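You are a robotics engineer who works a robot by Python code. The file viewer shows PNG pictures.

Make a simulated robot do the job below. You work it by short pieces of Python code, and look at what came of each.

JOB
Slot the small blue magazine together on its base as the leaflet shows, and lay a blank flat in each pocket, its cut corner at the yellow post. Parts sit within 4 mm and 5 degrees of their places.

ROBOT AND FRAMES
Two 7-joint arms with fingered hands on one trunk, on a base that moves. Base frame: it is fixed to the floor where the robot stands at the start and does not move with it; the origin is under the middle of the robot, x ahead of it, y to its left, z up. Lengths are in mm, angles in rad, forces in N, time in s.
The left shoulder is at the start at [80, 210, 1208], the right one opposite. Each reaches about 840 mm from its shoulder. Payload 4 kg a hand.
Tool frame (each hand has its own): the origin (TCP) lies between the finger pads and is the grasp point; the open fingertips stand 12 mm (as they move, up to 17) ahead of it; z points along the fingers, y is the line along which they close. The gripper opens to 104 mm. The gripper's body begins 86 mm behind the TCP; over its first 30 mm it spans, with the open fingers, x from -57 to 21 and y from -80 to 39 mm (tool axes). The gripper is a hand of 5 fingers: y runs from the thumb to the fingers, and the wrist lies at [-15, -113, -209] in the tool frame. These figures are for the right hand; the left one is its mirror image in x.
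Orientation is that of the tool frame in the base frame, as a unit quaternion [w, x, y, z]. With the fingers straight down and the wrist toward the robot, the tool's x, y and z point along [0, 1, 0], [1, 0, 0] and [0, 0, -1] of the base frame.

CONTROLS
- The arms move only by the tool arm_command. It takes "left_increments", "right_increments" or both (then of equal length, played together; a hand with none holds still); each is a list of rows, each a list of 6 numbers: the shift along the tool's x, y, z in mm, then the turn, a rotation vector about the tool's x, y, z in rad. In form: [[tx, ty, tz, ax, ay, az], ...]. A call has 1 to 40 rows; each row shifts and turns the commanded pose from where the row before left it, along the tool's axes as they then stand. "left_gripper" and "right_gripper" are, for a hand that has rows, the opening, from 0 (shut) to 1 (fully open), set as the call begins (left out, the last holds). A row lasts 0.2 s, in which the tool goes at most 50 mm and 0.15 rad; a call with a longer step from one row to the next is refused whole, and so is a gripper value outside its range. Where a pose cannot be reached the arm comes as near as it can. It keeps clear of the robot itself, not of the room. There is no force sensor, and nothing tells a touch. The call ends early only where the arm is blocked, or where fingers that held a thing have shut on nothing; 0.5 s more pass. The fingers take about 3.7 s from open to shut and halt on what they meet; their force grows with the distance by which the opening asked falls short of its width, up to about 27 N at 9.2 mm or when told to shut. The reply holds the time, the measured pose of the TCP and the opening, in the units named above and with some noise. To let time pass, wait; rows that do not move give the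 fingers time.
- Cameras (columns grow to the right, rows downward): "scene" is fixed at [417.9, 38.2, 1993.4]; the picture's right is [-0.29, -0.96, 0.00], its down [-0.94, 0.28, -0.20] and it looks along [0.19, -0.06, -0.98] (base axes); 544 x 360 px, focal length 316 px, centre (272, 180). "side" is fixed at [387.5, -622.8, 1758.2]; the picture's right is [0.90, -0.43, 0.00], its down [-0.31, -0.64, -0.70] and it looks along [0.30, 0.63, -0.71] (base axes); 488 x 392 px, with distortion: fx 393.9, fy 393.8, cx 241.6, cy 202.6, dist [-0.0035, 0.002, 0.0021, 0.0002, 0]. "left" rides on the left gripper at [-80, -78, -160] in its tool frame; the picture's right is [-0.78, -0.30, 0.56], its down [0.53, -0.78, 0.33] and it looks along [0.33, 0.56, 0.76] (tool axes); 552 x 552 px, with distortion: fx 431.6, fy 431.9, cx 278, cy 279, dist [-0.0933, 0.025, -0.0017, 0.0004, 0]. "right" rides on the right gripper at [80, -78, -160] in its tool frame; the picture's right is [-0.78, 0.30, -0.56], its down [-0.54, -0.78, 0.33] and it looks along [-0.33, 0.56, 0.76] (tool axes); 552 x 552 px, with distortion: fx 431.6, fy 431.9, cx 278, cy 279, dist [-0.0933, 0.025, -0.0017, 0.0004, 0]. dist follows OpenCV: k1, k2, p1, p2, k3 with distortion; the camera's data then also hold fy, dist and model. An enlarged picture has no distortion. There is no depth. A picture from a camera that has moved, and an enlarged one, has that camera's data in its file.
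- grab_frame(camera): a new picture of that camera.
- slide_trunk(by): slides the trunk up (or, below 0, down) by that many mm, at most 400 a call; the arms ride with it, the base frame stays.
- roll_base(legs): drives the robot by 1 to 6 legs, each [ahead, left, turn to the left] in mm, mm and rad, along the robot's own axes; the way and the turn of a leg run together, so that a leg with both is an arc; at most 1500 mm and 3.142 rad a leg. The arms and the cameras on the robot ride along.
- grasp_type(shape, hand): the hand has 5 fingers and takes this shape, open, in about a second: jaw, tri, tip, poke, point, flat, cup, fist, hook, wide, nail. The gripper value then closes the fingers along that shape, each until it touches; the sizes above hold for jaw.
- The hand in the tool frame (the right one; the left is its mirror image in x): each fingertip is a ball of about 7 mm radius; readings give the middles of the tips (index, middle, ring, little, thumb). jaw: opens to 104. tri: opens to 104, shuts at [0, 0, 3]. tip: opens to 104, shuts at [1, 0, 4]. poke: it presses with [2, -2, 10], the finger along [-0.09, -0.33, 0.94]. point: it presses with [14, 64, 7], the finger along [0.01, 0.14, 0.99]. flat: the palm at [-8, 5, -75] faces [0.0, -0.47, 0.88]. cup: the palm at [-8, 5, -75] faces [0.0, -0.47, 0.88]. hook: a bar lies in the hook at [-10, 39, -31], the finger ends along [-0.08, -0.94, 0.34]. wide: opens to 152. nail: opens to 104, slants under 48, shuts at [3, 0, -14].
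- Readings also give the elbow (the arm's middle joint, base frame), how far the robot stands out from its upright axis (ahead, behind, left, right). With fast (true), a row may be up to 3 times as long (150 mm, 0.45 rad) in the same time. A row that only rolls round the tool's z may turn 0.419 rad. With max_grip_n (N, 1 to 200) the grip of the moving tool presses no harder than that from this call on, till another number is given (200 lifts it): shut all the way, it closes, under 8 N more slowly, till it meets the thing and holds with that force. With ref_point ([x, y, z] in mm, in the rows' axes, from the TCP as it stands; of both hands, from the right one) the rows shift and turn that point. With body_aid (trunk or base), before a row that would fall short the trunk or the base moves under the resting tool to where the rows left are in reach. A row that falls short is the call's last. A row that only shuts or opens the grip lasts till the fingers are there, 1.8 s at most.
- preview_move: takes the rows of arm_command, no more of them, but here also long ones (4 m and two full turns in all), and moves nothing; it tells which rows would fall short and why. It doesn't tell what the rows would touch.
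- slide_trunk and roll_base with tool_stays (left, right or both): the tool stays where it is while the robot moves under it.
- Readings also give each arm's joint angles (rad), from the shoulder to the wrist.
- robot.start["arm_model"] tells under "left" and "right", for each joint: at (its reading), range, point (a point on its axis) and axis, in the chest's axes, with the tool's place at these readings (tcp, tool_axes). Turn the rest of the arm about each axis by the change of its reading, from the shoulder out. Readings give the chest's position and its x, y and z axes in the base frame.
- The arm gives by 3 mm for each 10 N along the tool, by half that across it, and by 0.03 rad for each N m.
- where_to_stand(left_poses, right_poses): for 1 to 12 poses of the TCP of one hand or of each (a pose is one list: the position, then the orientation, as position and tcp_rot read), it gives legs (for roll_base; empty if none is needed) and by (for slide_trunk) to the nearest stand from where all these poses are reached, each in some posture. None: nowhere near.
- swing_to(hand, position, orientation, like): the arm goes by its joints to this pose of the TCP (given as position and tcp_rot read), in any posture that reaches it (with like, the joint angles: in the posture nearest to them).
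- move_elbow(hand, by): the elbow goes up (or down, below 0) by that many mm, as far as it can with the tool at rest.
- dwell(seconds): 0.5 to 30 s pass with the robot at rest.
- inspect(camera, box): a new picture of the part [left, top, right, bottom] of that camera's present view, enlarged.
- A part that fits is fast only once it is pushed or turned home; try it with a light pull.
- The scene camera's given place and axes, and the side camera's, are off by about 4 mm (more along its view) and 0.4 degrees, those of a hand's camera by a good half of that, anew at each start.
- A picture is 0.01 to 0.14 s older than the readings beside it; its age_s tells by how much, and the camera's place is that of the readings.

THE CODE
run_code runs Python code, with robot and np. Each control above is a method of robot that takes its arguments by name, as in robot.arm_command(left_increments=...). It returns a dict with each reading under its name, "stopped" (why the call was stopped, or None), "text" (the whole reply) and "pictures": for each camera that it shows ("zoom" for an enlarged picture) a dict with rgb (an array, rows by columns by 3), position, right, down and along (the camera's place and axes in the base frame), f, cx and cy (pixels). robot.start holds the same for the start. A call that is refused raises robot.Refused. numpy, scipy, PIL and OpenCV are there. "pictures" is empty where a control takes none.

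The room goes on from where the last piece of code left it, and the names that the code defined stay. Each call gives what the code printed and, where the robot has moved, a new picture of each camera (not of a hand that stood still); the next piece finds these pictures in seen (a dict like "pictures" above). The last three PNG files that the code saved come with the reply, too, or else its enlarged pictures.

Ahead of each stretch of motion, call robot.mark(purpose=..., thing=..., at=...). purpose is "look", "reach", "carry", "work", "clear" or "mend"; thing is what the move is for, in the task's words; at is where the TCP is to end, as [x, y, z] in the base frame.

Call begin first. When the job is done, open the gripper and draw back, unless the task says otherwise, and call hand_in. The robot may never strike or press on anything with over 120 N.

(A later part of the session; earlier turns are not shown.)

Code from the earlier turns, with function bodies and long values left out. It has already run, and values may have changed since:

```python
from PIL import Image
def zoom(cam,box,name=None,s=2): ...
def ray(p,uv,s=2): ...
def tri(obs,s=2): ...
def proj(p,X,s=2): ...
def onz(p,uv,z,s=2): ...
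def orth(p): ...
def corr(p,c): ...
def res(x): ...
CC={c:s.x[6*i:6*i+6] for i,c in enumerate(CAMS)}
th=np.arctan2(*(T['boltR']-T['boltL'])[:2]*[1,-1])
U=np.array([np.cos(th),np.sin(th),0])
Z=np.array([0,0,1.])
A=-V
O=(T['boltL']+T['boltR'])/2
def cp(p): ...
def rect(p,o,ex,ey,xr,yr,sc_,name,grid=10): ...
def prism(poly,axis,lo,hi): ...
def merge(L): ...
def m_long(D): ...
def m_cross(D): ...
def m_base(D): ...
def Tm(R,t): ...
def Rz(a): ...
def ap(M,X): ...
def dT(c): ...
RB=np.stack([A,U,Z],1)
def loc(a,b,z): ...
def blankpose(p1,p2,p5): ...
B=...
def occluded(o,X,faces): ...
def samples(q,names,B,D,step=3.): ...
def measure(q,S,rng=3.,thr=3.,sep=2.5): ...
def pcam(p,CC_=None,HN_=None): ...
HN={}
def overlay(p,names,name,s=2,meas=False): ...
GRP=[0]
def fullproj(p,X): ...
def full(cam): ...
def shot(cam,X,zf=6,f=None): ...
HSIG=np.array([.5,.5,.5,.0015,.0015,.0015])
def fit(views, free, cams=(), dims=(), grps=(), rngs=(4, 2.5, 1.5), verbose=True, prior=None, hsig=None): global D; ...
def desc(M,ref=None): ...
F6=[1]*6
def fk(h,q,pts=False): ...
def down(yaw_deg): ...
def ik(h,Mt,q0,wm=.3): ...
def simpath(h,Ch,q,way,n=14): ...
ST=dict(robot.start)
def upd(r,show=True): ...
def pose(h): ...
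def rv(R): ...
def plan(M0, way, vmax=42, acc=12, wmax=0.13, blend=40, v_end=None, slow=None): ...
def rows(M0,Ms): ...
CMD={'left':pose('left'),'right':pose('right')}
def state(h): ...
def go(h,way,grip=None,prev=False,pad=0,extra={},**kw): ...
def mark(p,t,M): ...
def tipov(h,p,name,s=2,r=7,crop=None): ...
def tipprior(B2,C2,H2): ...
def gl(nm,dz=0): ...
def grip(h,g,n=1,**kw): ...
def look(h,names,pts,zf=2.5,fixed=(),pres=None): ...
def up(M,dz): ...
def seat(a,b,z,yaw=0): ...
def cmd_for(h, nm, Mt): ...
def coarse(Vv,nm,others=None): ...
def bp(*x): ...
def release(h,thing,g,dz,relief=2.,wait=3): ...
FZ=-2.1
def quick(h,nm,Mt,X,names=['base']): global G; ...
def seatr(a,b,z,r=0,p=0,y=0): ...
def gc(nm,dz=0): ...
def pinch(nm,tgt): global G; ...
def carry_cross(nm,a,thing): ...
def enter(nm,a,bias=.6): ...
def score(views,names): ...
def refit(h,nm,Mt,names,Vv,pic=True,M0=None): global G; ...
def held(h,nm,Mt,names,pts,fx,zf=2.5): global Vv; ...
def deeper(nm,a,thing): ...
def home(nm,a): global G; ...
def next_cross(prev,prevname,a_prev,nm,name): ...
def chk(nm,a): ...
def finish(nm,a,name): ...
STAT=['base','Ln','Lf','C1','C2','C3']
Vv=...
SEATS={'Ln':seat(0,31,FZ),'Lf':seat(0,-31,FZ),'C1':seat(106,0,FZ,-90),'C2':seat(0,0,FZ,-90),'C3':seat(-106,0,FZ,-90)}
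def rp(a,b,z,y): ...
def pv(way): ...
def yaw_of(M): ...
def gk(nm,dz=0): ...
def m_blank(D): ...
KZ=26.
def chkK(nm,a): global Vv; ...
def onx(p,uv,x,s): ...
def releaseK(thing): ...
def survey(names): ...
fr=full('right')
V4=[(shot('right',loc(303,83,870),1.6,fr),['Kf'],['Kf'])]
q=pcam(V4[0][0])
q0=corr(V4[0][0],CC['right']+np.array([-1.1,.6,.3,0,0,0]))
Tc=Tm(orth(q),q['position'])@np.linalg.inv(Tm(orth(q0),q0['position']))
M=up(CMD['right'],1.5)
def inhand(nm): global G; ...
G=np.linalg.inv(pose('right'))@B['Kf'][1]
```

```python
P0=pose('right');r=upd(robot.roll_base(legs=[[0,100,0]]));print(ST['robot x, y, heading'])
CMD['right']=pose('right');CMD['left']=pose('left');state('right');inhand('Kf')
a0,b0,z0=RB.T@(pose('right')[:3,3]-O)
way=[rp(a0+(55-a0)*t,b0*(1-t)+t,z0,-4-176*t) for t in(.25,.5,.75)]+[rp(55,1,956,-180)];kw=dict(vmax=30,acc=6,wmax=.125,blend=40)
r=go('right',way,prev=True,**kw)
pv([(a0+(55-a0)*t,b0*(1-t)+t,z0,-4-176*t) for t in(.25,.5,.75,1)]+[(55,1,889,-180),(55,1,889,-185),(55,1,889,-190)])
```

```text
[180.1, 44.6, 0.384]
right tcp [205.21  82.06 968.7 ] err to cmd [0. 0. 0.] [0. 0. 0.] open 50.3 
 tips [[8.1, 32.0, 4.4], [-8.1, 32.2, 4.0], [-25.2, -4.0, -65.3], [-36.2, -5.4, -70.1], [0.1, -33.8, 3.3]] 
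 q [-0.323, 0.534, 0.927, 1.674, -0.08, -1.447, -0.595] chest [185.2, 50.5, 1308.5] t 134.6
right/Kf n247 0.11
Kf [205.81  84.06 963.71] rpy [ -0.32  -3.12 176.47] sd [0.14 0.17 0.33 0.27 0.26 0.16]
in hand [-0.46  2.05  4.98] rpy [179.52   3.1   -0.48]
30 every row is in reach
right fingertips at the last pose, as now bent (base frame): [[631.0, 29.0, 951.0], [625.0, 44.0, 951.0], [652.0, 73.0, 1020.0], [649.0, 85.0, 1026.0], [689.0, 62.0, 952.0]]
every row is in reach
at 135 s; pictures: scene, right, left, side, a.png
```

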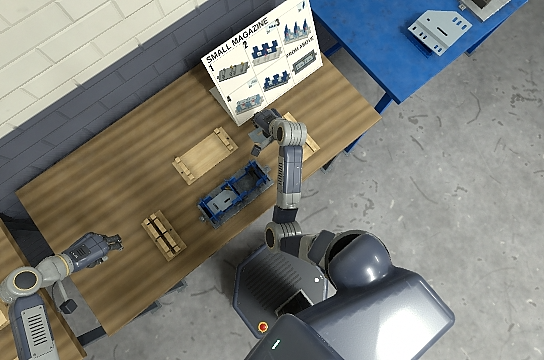

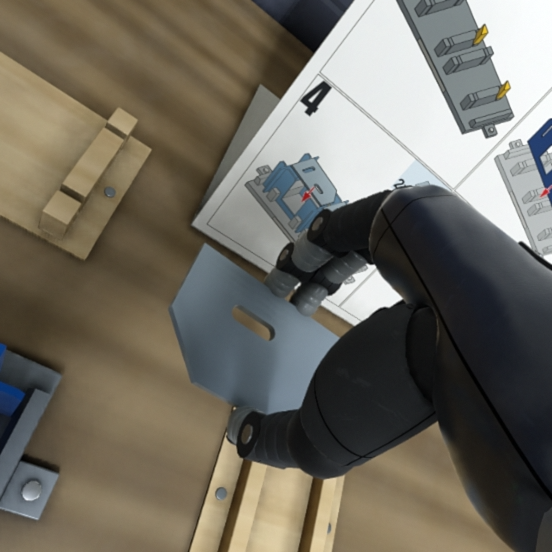

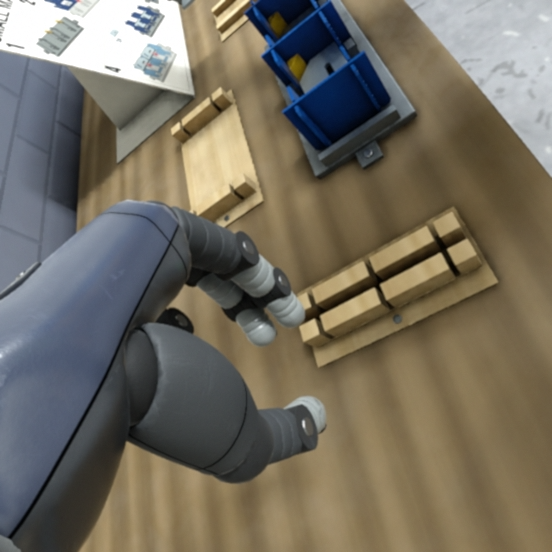

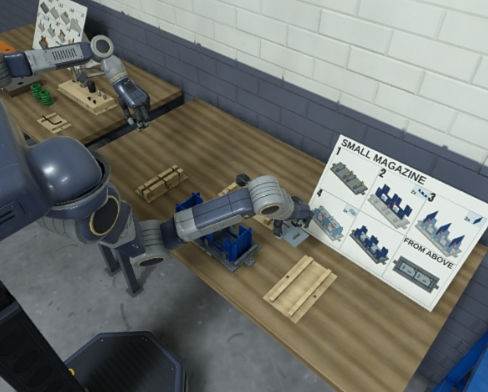

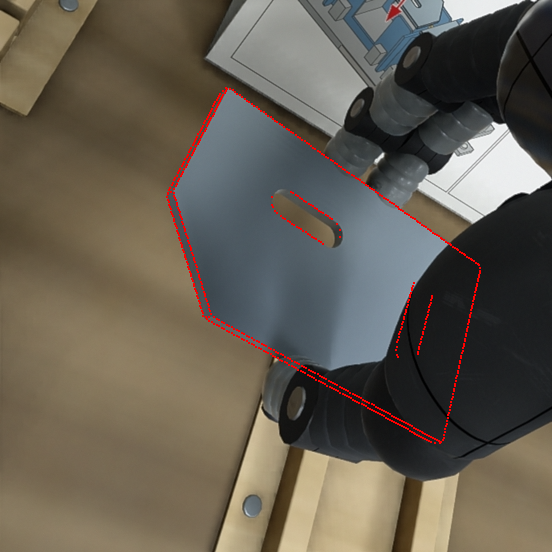

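```python
G[:3,3]=[-.4,.5,2.8]
Mf=seat(53,0,84)@np.linalg.inv(G)
way=way[:3]+[Mf]
r=go('right',way,prev=True,**kw)
def chkK(nm,a):
    global Vv
    names=STAT+['Kn'];fl=full('left')
    Vv=look('right',[nm]+names,[ap(pose('right'),[12,-3,15])],zf=1.7,fixed=[('side',loc(a,0,915)),('scene',loc(a,0,915))]);refit('right',nm,seat(a,0,KZ),names,Vv)
    overlay(Vv[1][0],[nm]+names,'b.png',s=2);overlay(Vv[2][0],[nm]+names,'c.png',s=2)
if 'every row is in reach' in r['text']:
    go('right',way,**kw);chkK('Kf',53)
```

```text
30 every row is in reach
right fingertips at the last pose, as now bent (base frame): [[632.0, 29.0, 943.0], [626.0, 44.0, 944.0], [654.0, 69.0, 1014.0], [651.0, 81.0, 1020.0], [690.0, 61.0, 945.0]]
30 rows
right tcp [ 57.5    2.12 948.  ] err to cmd [ 1.69  0.45 -0.47] [0.02 0.27 0.05] open 50.3 
 tips [[8.1, 32.0, 4.4], [-8.1, 32.2, 4.0], [-25.2, -4.0, -65.3], [-36.2, -5.4, -70.1], [0.1, -33.8, 3.3]] 
 q [-0.63, 1.335, 1.77, 1.079, -1.7, -1.876, 2.639] chest [186.4, 47.7, 1308.0] t 140.8
scores 1100 [476, 476, 476, 476, 476, 191, 247, 215]
right/Kf n308 0.11; right/base n276 0.12; right/Ln n428 0.16; right/Lf n48 0.17; right/C1 n325 0.34; right/C2 n37 0.17; right/Kn n44 0.37; side/Kf n177 0.25; side/base n212 0.10; side/Ln n141 0.30; side/Lf n343 0.18; side/C1 n194 0.22; side/C2 n87 0.11; side/C3 n26 0.06; side/Kn n99 0.12; scene/Kf n27 0.40; scene/base n166 0.06; scene/Ln n43 0.12; scene/Lf n156 0.15; scene/C1 n65 0.14; scene/C2 n21 0.20; scene/C3 n29 0.15; scene/Kn n1 0.79
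Kf [ 57.61   2.41 946.25] rpy [ 0.98  0.8  -0.38] sd [0.04 0.04 0.06 0.13 0.11 0.1 ]
('right', 62) [-1.31  1.64 -0.33] [-0.09 -0.   -0.1 ]
in hand [ 0.21 -0.27  1.75] rpy [-179.51    2.57   -0.16]
TO SEAT [ 2.36  1.21 58.55] rpy [ 0.98  0.8  -0.27]
at 141 s; pictures: scene, right, side, a.png, b.png, c.png
```

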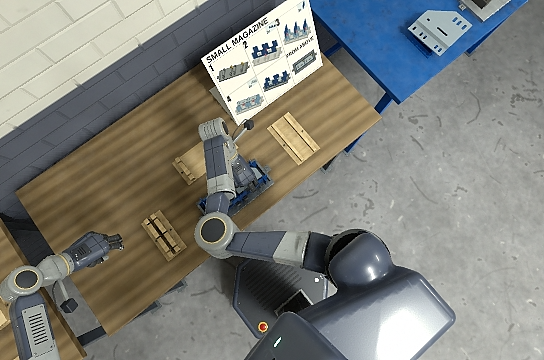

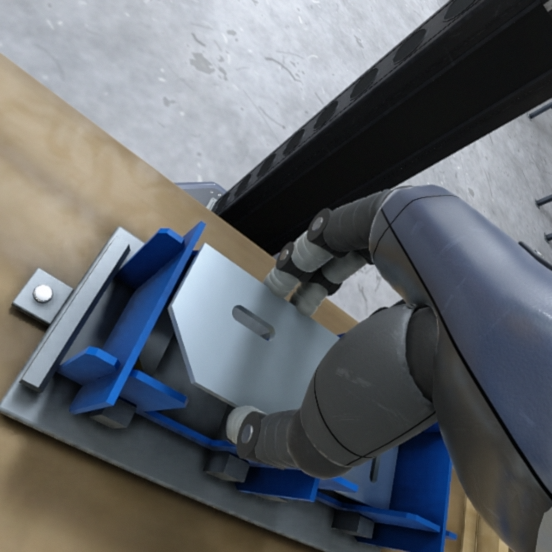

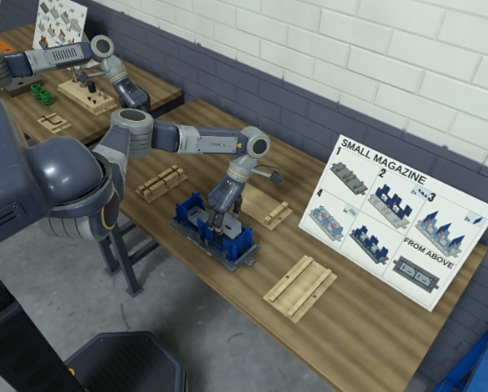

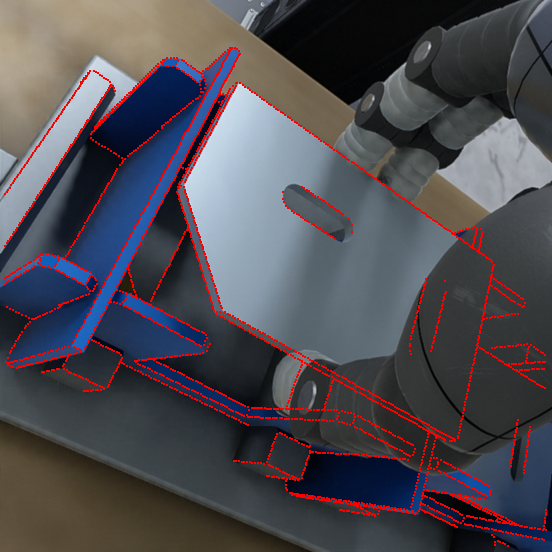

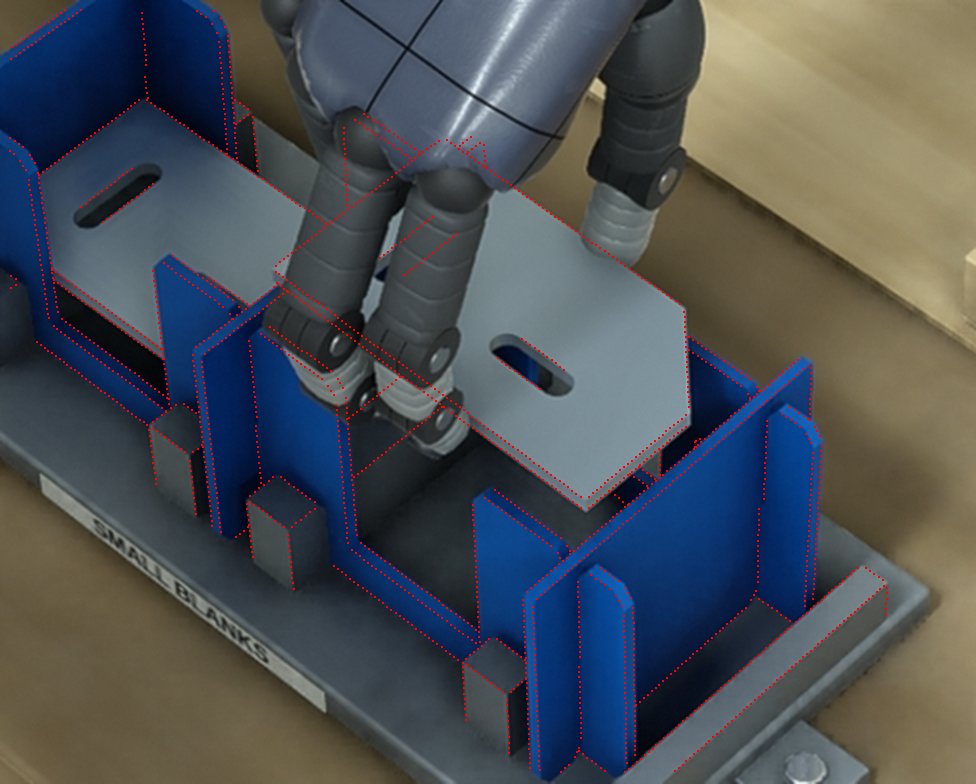

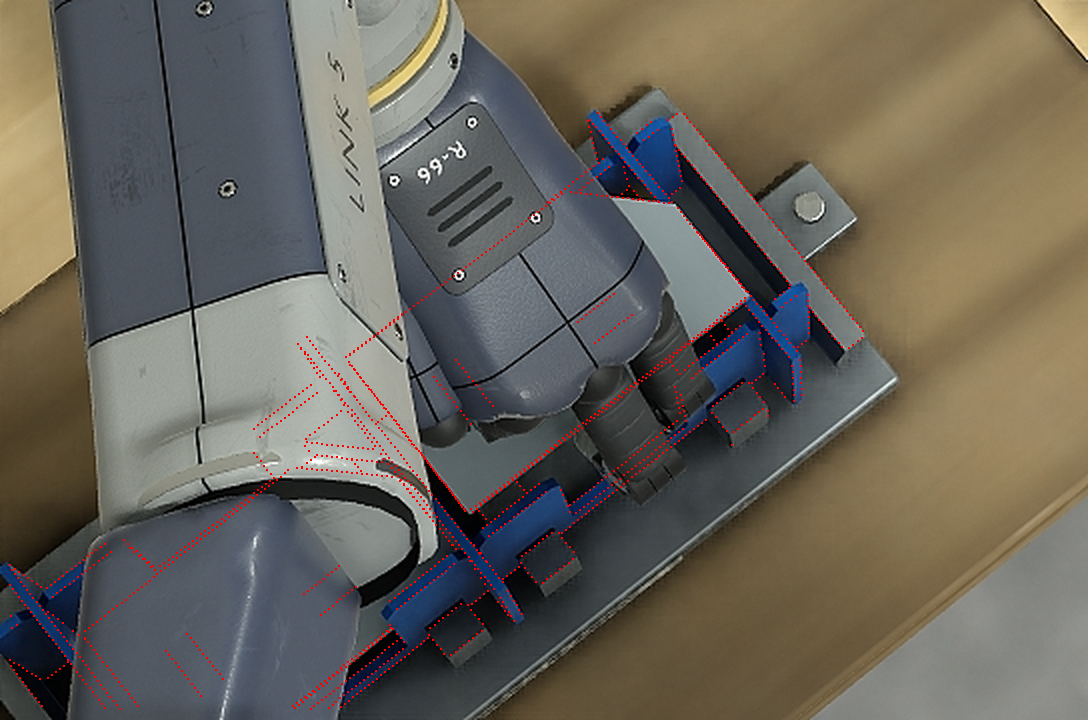

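```python
go('right',[cmd_for('right','Kf',seatr(52.8,.5,75.3,0,-.7,0))],vmax=5,acc=4,wmax=.02);chkK('Kf',53)
```

```text
4 rows
right tcp [ 55.25   1.1  938.7 ] err to cmd [ 2.04  0.09 -0.53] [-0.26  0.36 -0.29] open 50.3 
 tips [[8.1, 32.0, 4.4], [-8.1, 32.2, 4.0], [-25.2, -4.0, -65.3], [-36.2, -5.4, -70.1], [0.1, -33.8, 3.3]] 
 q [-0.625, 1.312, 1.772, 1.031, -1.696, -1.878, 2.686] chest [186.4, 47.8, 1308.0] t 141.8
scores 1146 [504, 504, 504, 504, 504, 179, 213, 232]
right/Kf n295 0.10; right/base n266 0.17; right/Ln n435 0.20; right/Lf n48 0.18; right/C1 n321 0.38; right/C2 n96 0.14; right/Kn n47 0.40; side/Kf n164 0.14; side/base n213 0.10; side/Ln n137 0.30; side/Lf n324 0.19; side/C1 n204 0.22; side/C2 n86 0.12; side/C3 n26 0.05; side/Kn n100 0.12; scene/Kf n28 0.37; scene/base n169 0.06; scene/Ln n50 0.13; scene/Lf n156 0.15; scene/C1 n91 0.19; scene/C2 n14 0.14; scene/C3 n32 0.12; scene/Kn n2 0.21
Kf [ 54.66   2.31 936.9 ] rpy [-0.38 -0.41 -0.59] sd [0.04 0.04 0.07 0.13 0.12 0.1 ]
('right', 63) [-2.28  0.92 -0.27] [-0.13 -0.01 -0.09]
in hand [-0.54 -1.23  1.8 ] rpy [-179.6     2.37   -0.02]
TO SEAT [-0.6   1.11 49.21] rpy [-0.38 -0.41 -0.48]
at 142 s; pictures: scene, right, side, a.png, b.png, c.png
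```

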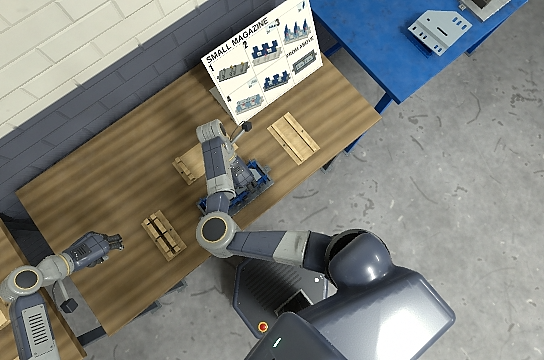

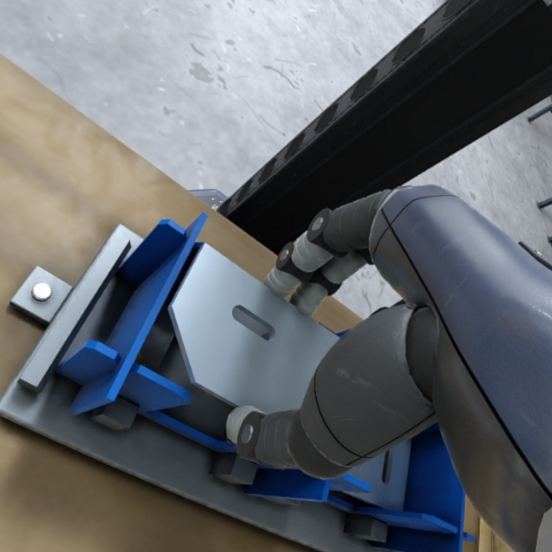

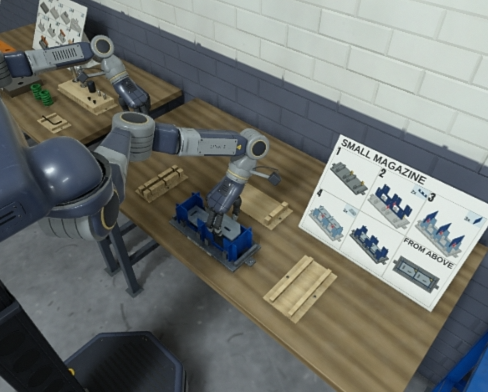

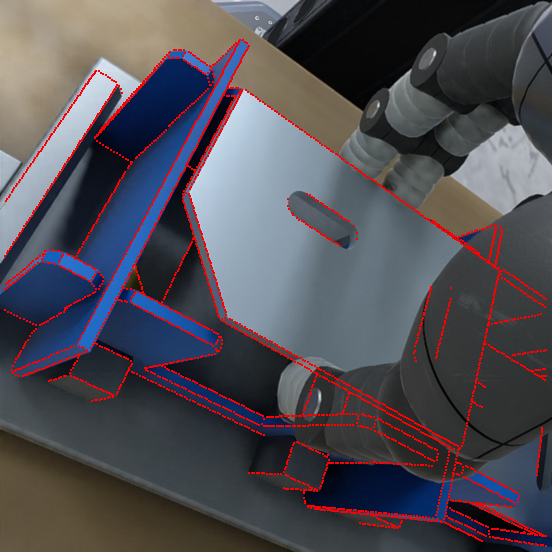

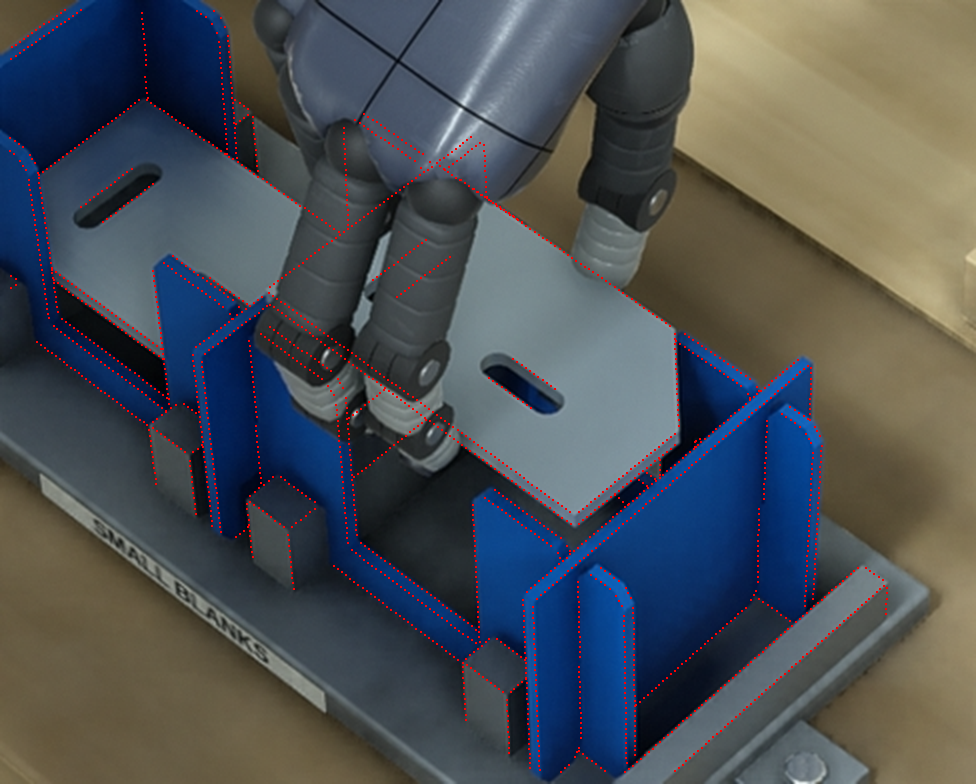

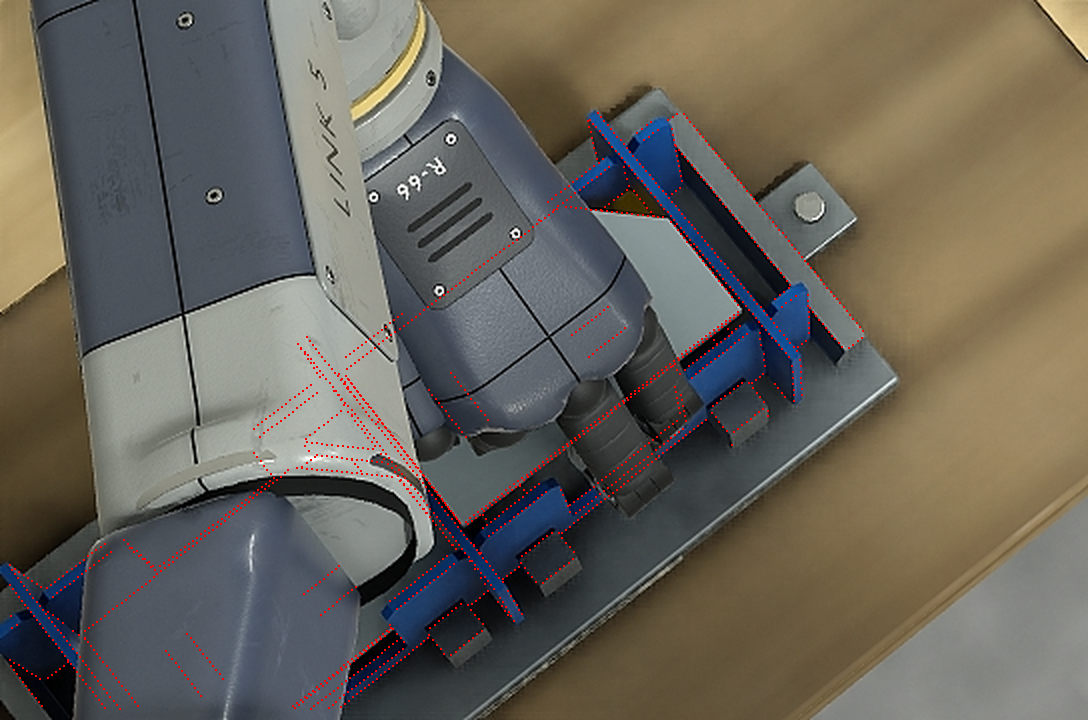

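```python
go('right',[cmd_for('right','Kf',seatr(52.7,.8,66,-.38,-.41,-.1))],vmax=4,acc=4,wmax=.02);chkK('Kf',53)
```

```text
4 rows
right tcp [ 55.57   1.61 930.4 ] err to cmd [2.05 0.91 0.38] [ 0.06 -0.11 -0.07] open 50.3 
 tips [[8.1, 32.0, 4.4], [-8.1, 32.2, 4.0], [-25.2, -4.0, -65.3], [-36.2, -5.4, -70.1], [0.1, -33.8, 3.3]] 
 q [-0.628, 1.293, 1.773, 1.025, -1.686, -1.859, 2.688] chest [186.5, 47.7, 1308.0] t 142.9
scores 1209 [423, 423, 423, 423, 423, 423, 423, 187]
right/Kf n270 0.11; right/base n259 0.19; right/Ln n444 0.19; right/Lf n126 0.15; right/C1 n306 0.41; right/C2 n111 0.13; right/Kn n35 0.52; side/Kf n96 0.20; side/base n203 0.11; side/Ln n141 0.28; side/Lf n297 0.17; side/C1 n192 0.19; side/C2 n95 0.11; side/C3 n26 0.07; side/Kn n107 0.11; scene/Kf n22 0.23; scene/base n173 0.06; scene/Ln n60 0.12; scene/Lf n113 0.17; scene/C1 n98 0.19; scene/C2 n21 0.23; scene/C3 n36 0.12; scene/Kn n4 0.91
Kf [ 55.44   1.41 927.86] rpy [-0.14 -0.51 -0.15] sd [0.04 0.04 0.06 0.14 0.13 0.1 ]
('right', 64) [-0.96  0.75 -0.12] [-0.13 -0.05  0.  ]
in hand [-0.06  0.19  2.55] rpy [-179.68    2.      0.14]
TO SEAT [ 0.19  0.2  40.16] rpy [-0.14 -0.51 -0.04]
at 143 s; pictures: scene, right, side, a.png, b.png, c.png
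```

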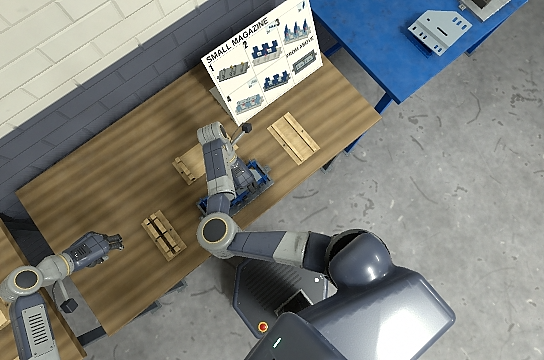

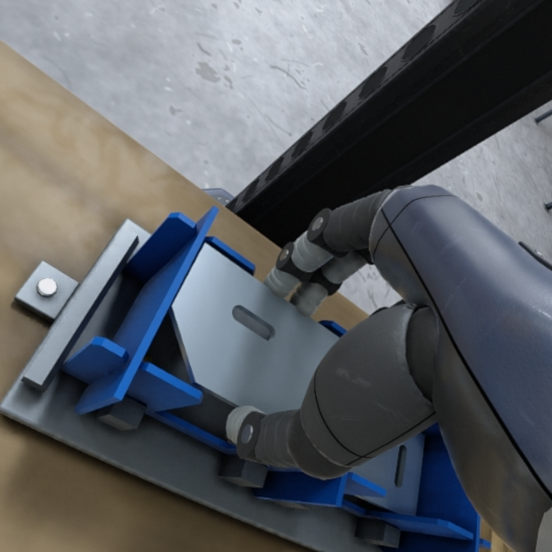

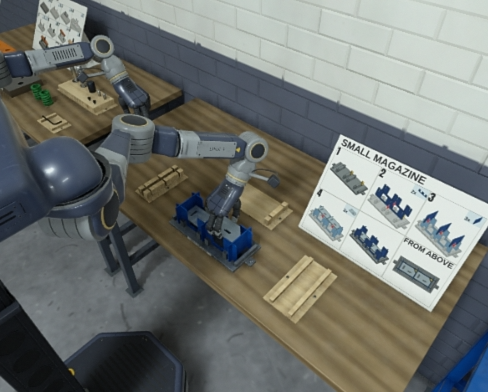

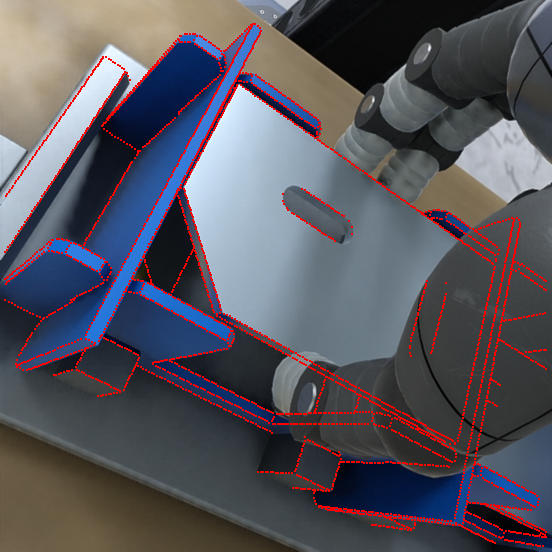

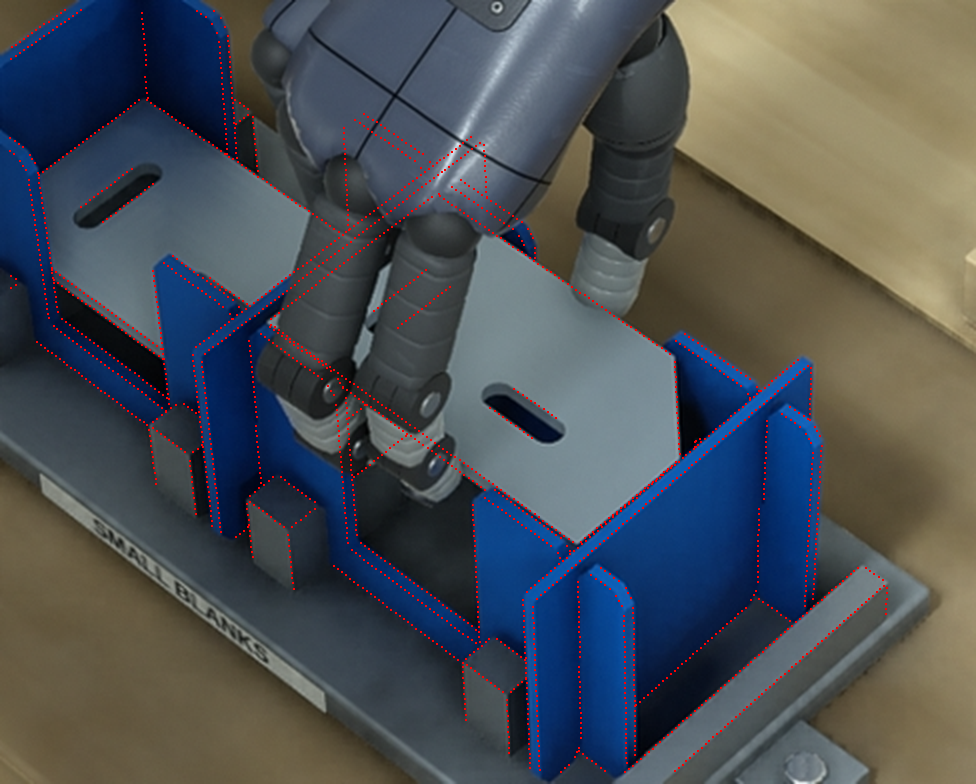

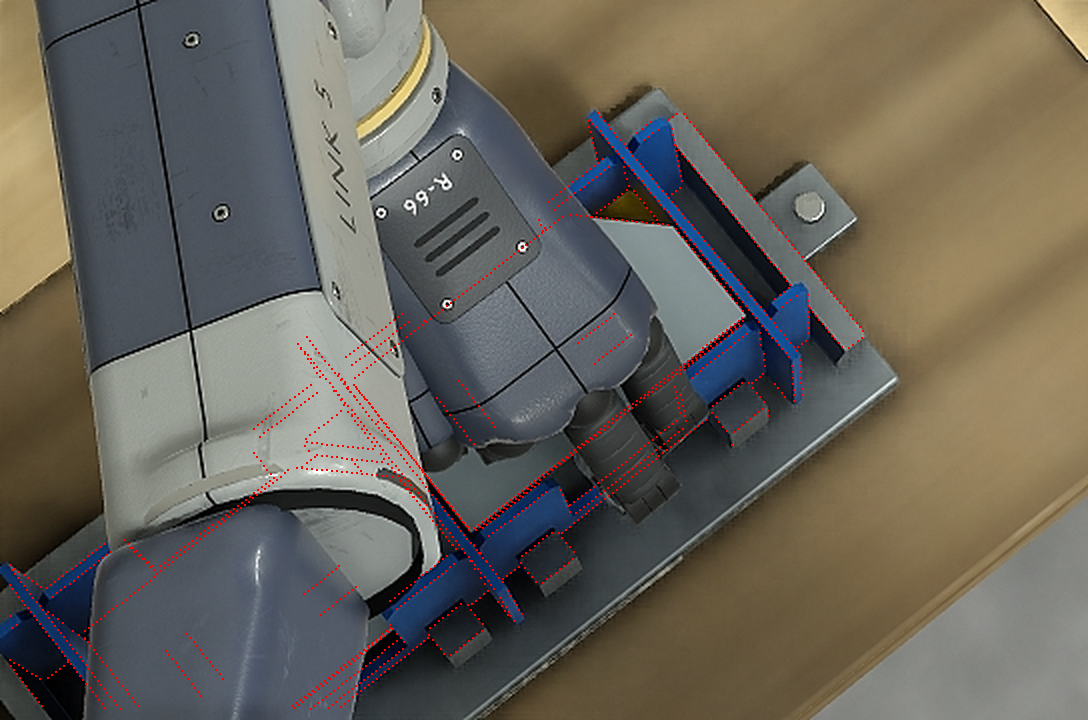

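```python
go('right',[cmd_for('right','Kf',seatr(52.8,.4,26.8,-.14,-.51,-.04))],vmax=6,acc=4,wmax=.02,slow=[(-8,0,3.5)]);chkK('Kf',53)
```

```text
9 rows
right tcp [ 56.09   1.3  890.4 ] err to cmd [ 2.96  0.39 -0.26] [ 0.06 -0.11 -0.07] open 50.3 
 tips [[8.1, 32.0, 4.4], [-8.1, 32.2, 4.0], [-25.2, -4.0, -65.3], [-36.2, -5.4, -70.1], [0.1, -33.8, 3.3]] 
 q [-0.588, 1.229, 1.813, 0.929, -1.655, -1.789, 2.742] chest [185.8, 47.1, 1309.7] t 145.0
scores 1129 [158, 157, 158, 158, 157, 95, 119, 96]
right/Kf n105 0.18; right/base n319 0.27; right/Ln n341 0.20; right/Lf n183 0.12; right/C1 n329 0.37; right/C2 n86 0.09; side/Kf n50 0.42; side/base n203 0.10; side/Ln n148 0.30; side/Lf n296 0.17; side/C1 n212 0.18; side/C2 n100 0.11; side/C3 n26 0.06; side/Kn n94 0.14; scene/Kf n32 0.18; scene/base n196 0.08; scene/Ln n66 0.14; scene/Lf n84 0.14; scene/C1 n110 0.16; scene/C2 n9 0.14; scene/C3 n52 0.08; scene/Kn n22 0.06
Kf [ 55.03   1.36 887.95] rpy [-0.23 -1.83  0.75] sd [0.09 0.05 0.08 0.18 0.21 0.19]
('right', 65) [-1.75  0.3   0.32] [-0.09 -0.01  0.01]
in hand [-1.   -0.09  2.48] rpy [-179.8     3.33   -0.76]
TO SEAT [-0.23  0.16  0.25] rpy [-0.23 -1.83  0.87]
at 145 s; pictures: scene, right, side, a.png, b.png, c.png
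```

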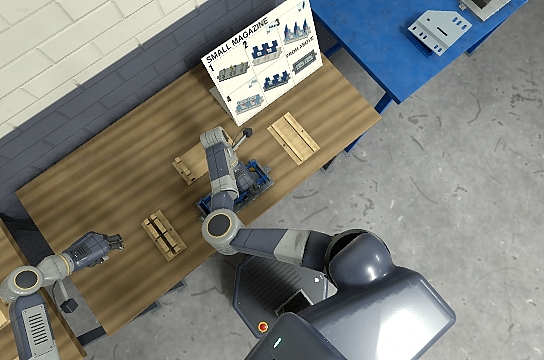

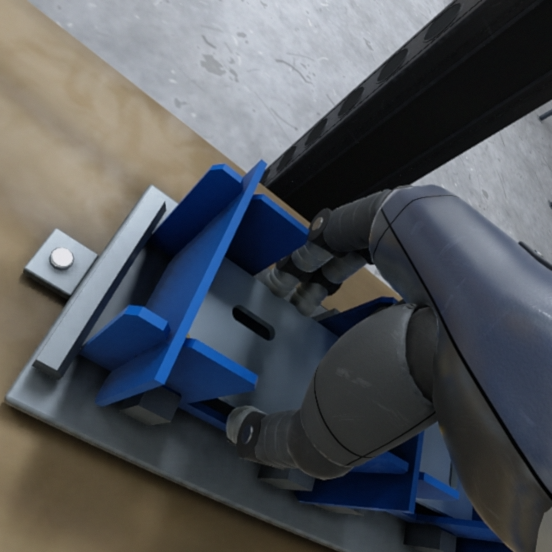

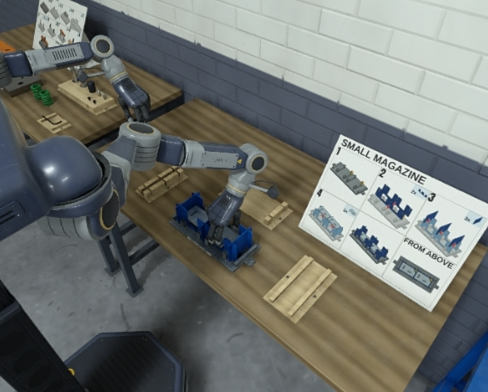

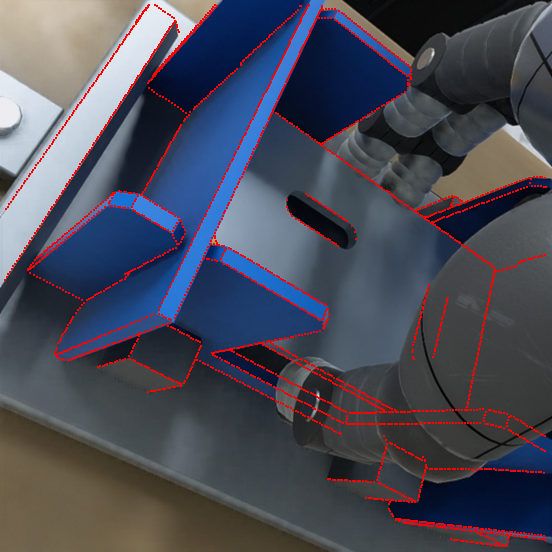

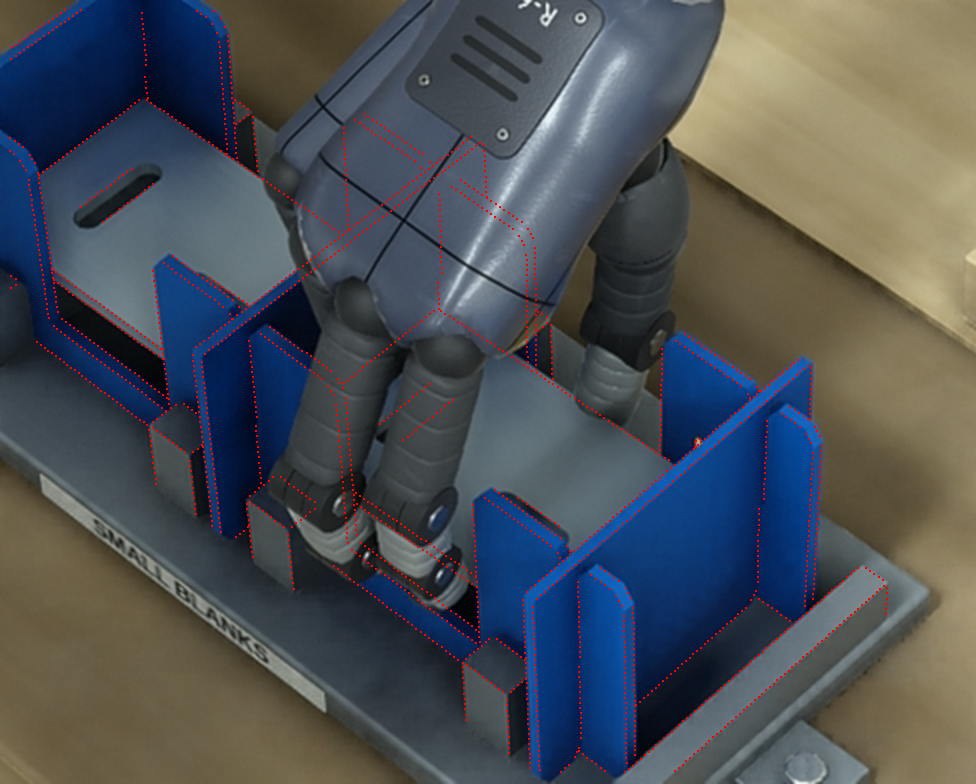

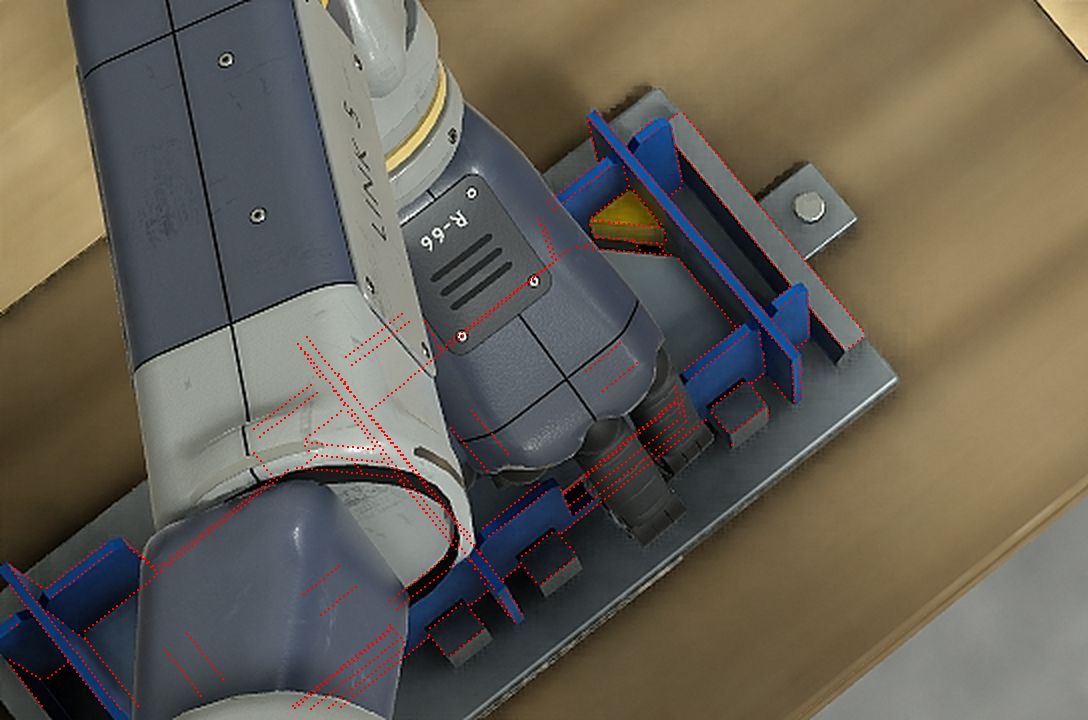

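```python
M0=CMD['right'];sh=M0[:3,:3]@np.array([0,-3,0])
Ma=M0.copy();Mb=up(M0,.3);Mb[:3,3]+=.25*sh;Mc=up(M0,1);Mc[:3,3]+=.7*sh;M1=up(M0,2.5);M1[:3,3]+=sh;Mp=rp(210,-40,1060,-105)
Ms=[Ma,Mb,Mc,M1]+plan(M1,[up(M1,95),Mp],vmax=35,acc=7,blend=25,slow=[(0,45,14)])
rw=rows(M0,Ms);r=robot.preview_move(right_increments=rw);print(len(rw),r['text'])
if 'every row is in reach' in r['text']:
    mark('clear','far blank',Mp)
    r=upd(robot.arm_command(right_increments=rw,right_gripper=.68));CMD['right']=Mp;state('right')
    B['Kf'][1]=seat(52.8,.2,KZ,.3);names=STAT+['Kn','Kf']
    Vs=[(shot(c,loc(a,0,890)),names,names) for c in('side','scene') for a in(0,-40,40)]
    fit(Vs,{k:F6 for k in names[1:]},rngs=(4,2,1.5),verbose=False)
    for k in names[1:]:print(k,desc(B[k][1],SEATS[k]))
    for i,n in((0,'a.png'),(3,'b.png')):
        im=Image.fromarray(Vs[i][0]['rgb']);im.resize((im.width*2,im.height*2),Image.LANCZOS).save(n)
    overlay(Vs[0][0],names,'c.png')
```

```text
23 every row is in reach
right fingertips at the last pose, as now bent (base frame): [[690.0, -141.0, 1055.0], [674.0, -143.0, 1055.0], [653.0, -110.0, 1124.0], [641.0, -109.0, 1129.0], [674.0, -77.0, 1056.0]]
right tcp [ 212.74  -40.08 1059.7 ] err to cmd [ 2.74 -0.08 -0.3 ] [-0.11  0.04 -0.25] open 69.9 
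 tips [[9.9, 41.6, 4.0], [-9.5, 41.0, 4.4], [-25.0, -7.0, -55.1], [-37.7, -8.1, -61.6], [0.2, -43.2, 3.2]] 
 q [-0.89, 1.508, 1.672, 1.824, -2.035, -1.115, 1.047] chest [185.3, 47.5, 1309.0] t 150.8
Ln [ 2.32 -2.32  8.02] rpy [ 0.01 -0.25 -0.19]
Lf [-0.02  0.23  0.2 ] rpy [ 1.51  0.01 -0.07]
C1 [ 0.38 -0.23  0.06] rpy [-0.05  0.06  0.51]
C2 [ 0.34 -0.42  0.17] rpy [-0.05  0.03  0.  ]
C3 [0.26 0.37 0.15] rpy [ 0.05 -0.02  0.11]
Kn [ 0.3  -0.42  0.13] rpy [0.34 0.04 0.67]
Kf [ 3.22 -2.25  5.19] rpy [-0.24  0.    0.35]
at 151 s; pictures: scene, right, side, a.png, b.png, c.png
```

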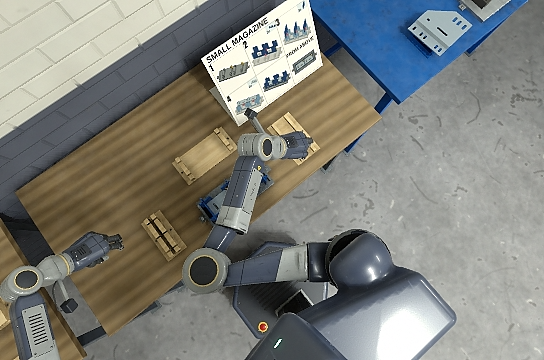

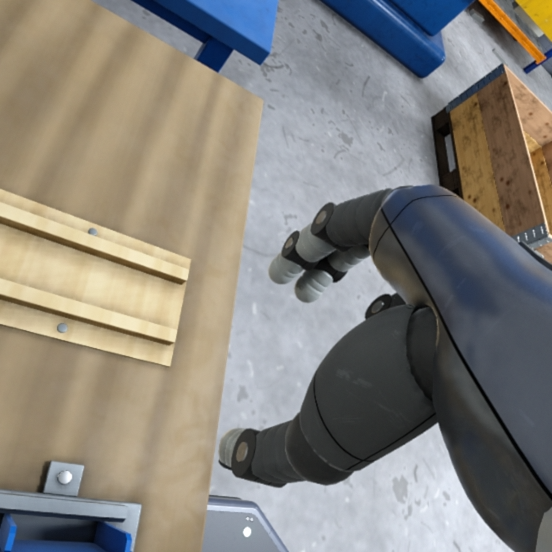

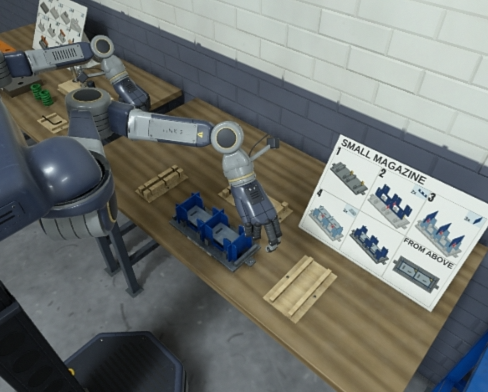

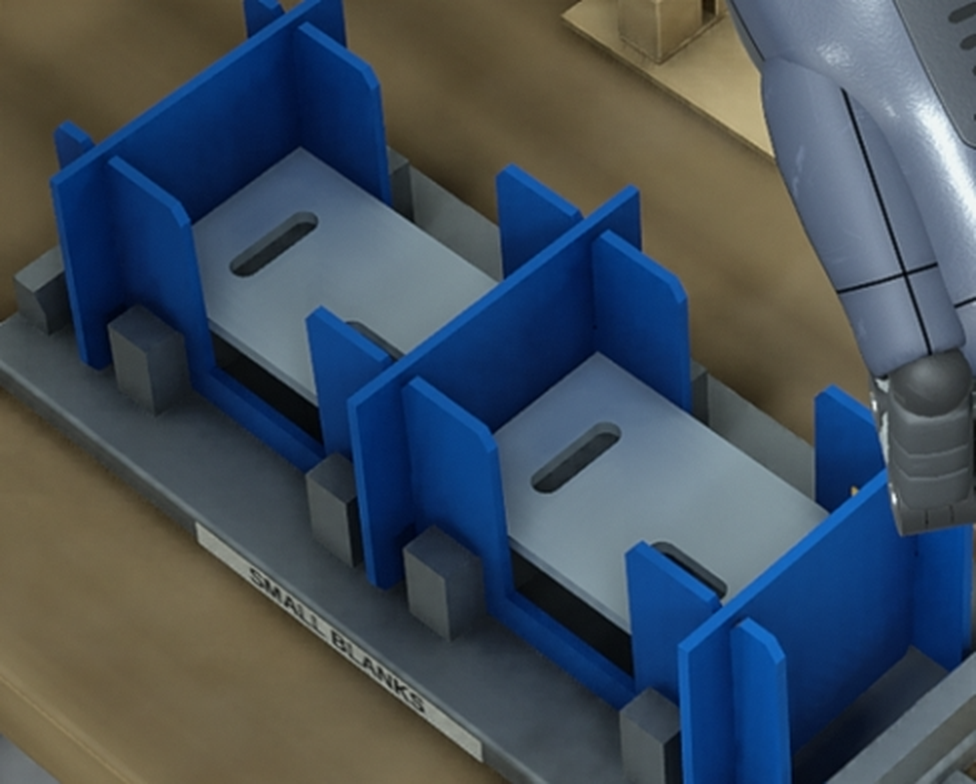

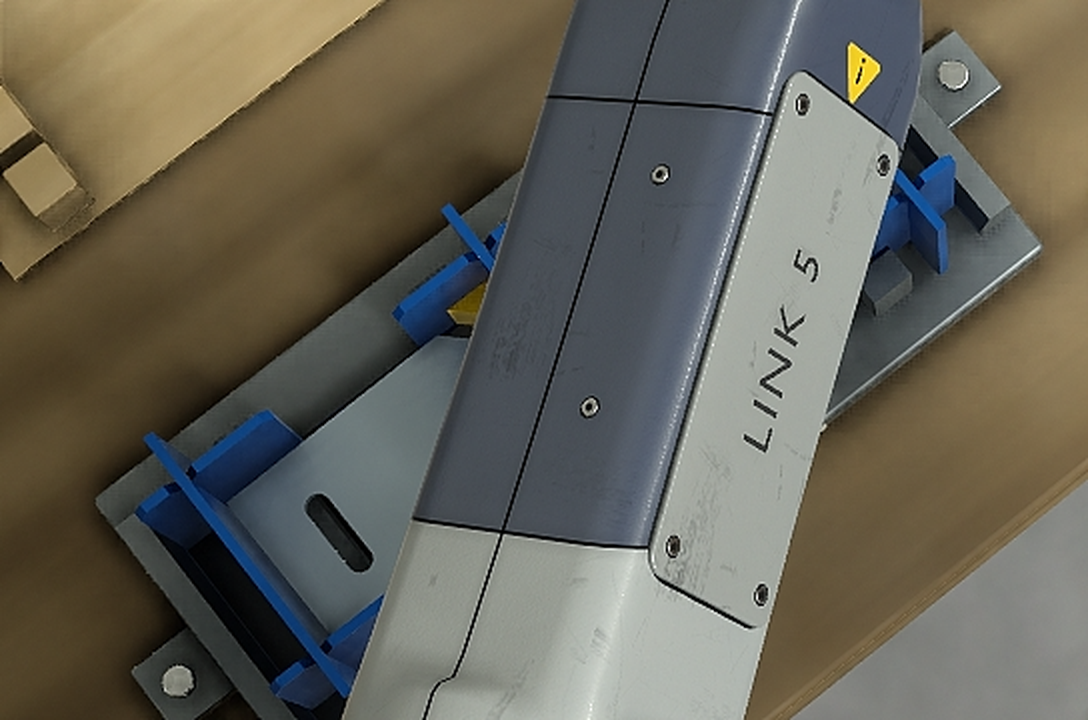

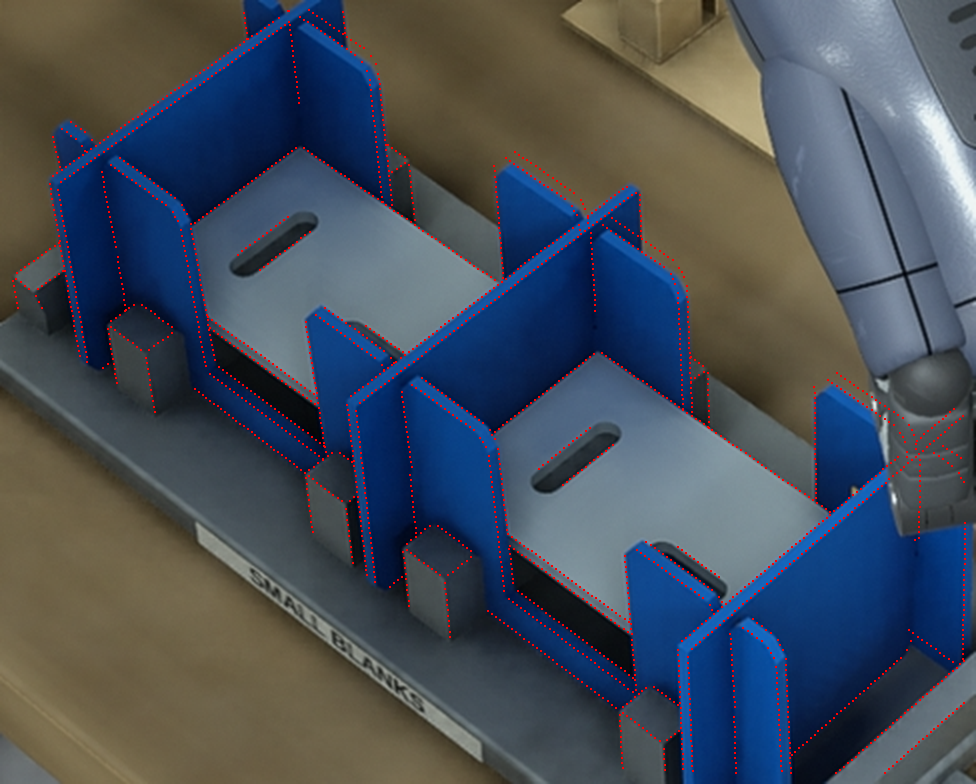

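```python
fl=full('left');Vl=[(shot('left',loc(a,0,895),4.5,fl),names,names) for a in(40,-50)]
g=Vl[0][0]['grp'];B['Ln'][1]=seat(-.2,31,FZ);B['Kf'][1]=seat(52.8,.2,KZ,.3);best=None
for st in[(0,0),(1.5,0),(-1.5,0),(0,1.5),(0,-1.5)]:
    HN[g]=np.array([st[0],st[1],0,0,0,0.]);Vh=[(p,['base','C1','C2','C3','Lf'],names) for p,_,_ in Vl]
    fit(Vh,{},grps=[g],rngs=(8,4,1.5),hsig=HSIG*3,verbose=False);s=score(Vh,Vh[0][1])
    if best is None or s>best[0]:best=(s,HN[g].copy())
HN[g]=best[1]
fit(Vs+Vl,{k:F6 for k in names[1:]},grps=[g],rngs=(3,2,1.5),hsig=HSIG*3,verbose=False)
for k in names[1:]:print(k,desc(B[k][1],SEATS[k]))
overlay(Vl[0][0],names,'a.png');overlay(Vs[0][0],names,'b.png')
print(ST['left_opening'],ST['right_opening'])
```

```text
Ln [-0.18 -0.12  0.13] rpy [0.03 0.   0.  ]
Lf [-0.02  0.24  0.19] rpy [ 1.53 -0.01 -0.07]
C1 [ 0.41 -0.22  0.05] rpy [-0.04  0.05  0.51]
C2 [ 0.25 -0.4   0.04] rpy [ 0.05  0.01 -0.03]
C3 [0.14 0.27 0.04] rpy [0.01 0.02 0.09]
Kn [ 0.26 -0.38  0.09] rpy [ 0.37 -0.03  0.7 ]
Kf [-0.03  0.71  0.1 ] rpy [0.33 0.01 0.42]
31.3 69.9
at 151 s; pictures: a.png, b.png
```

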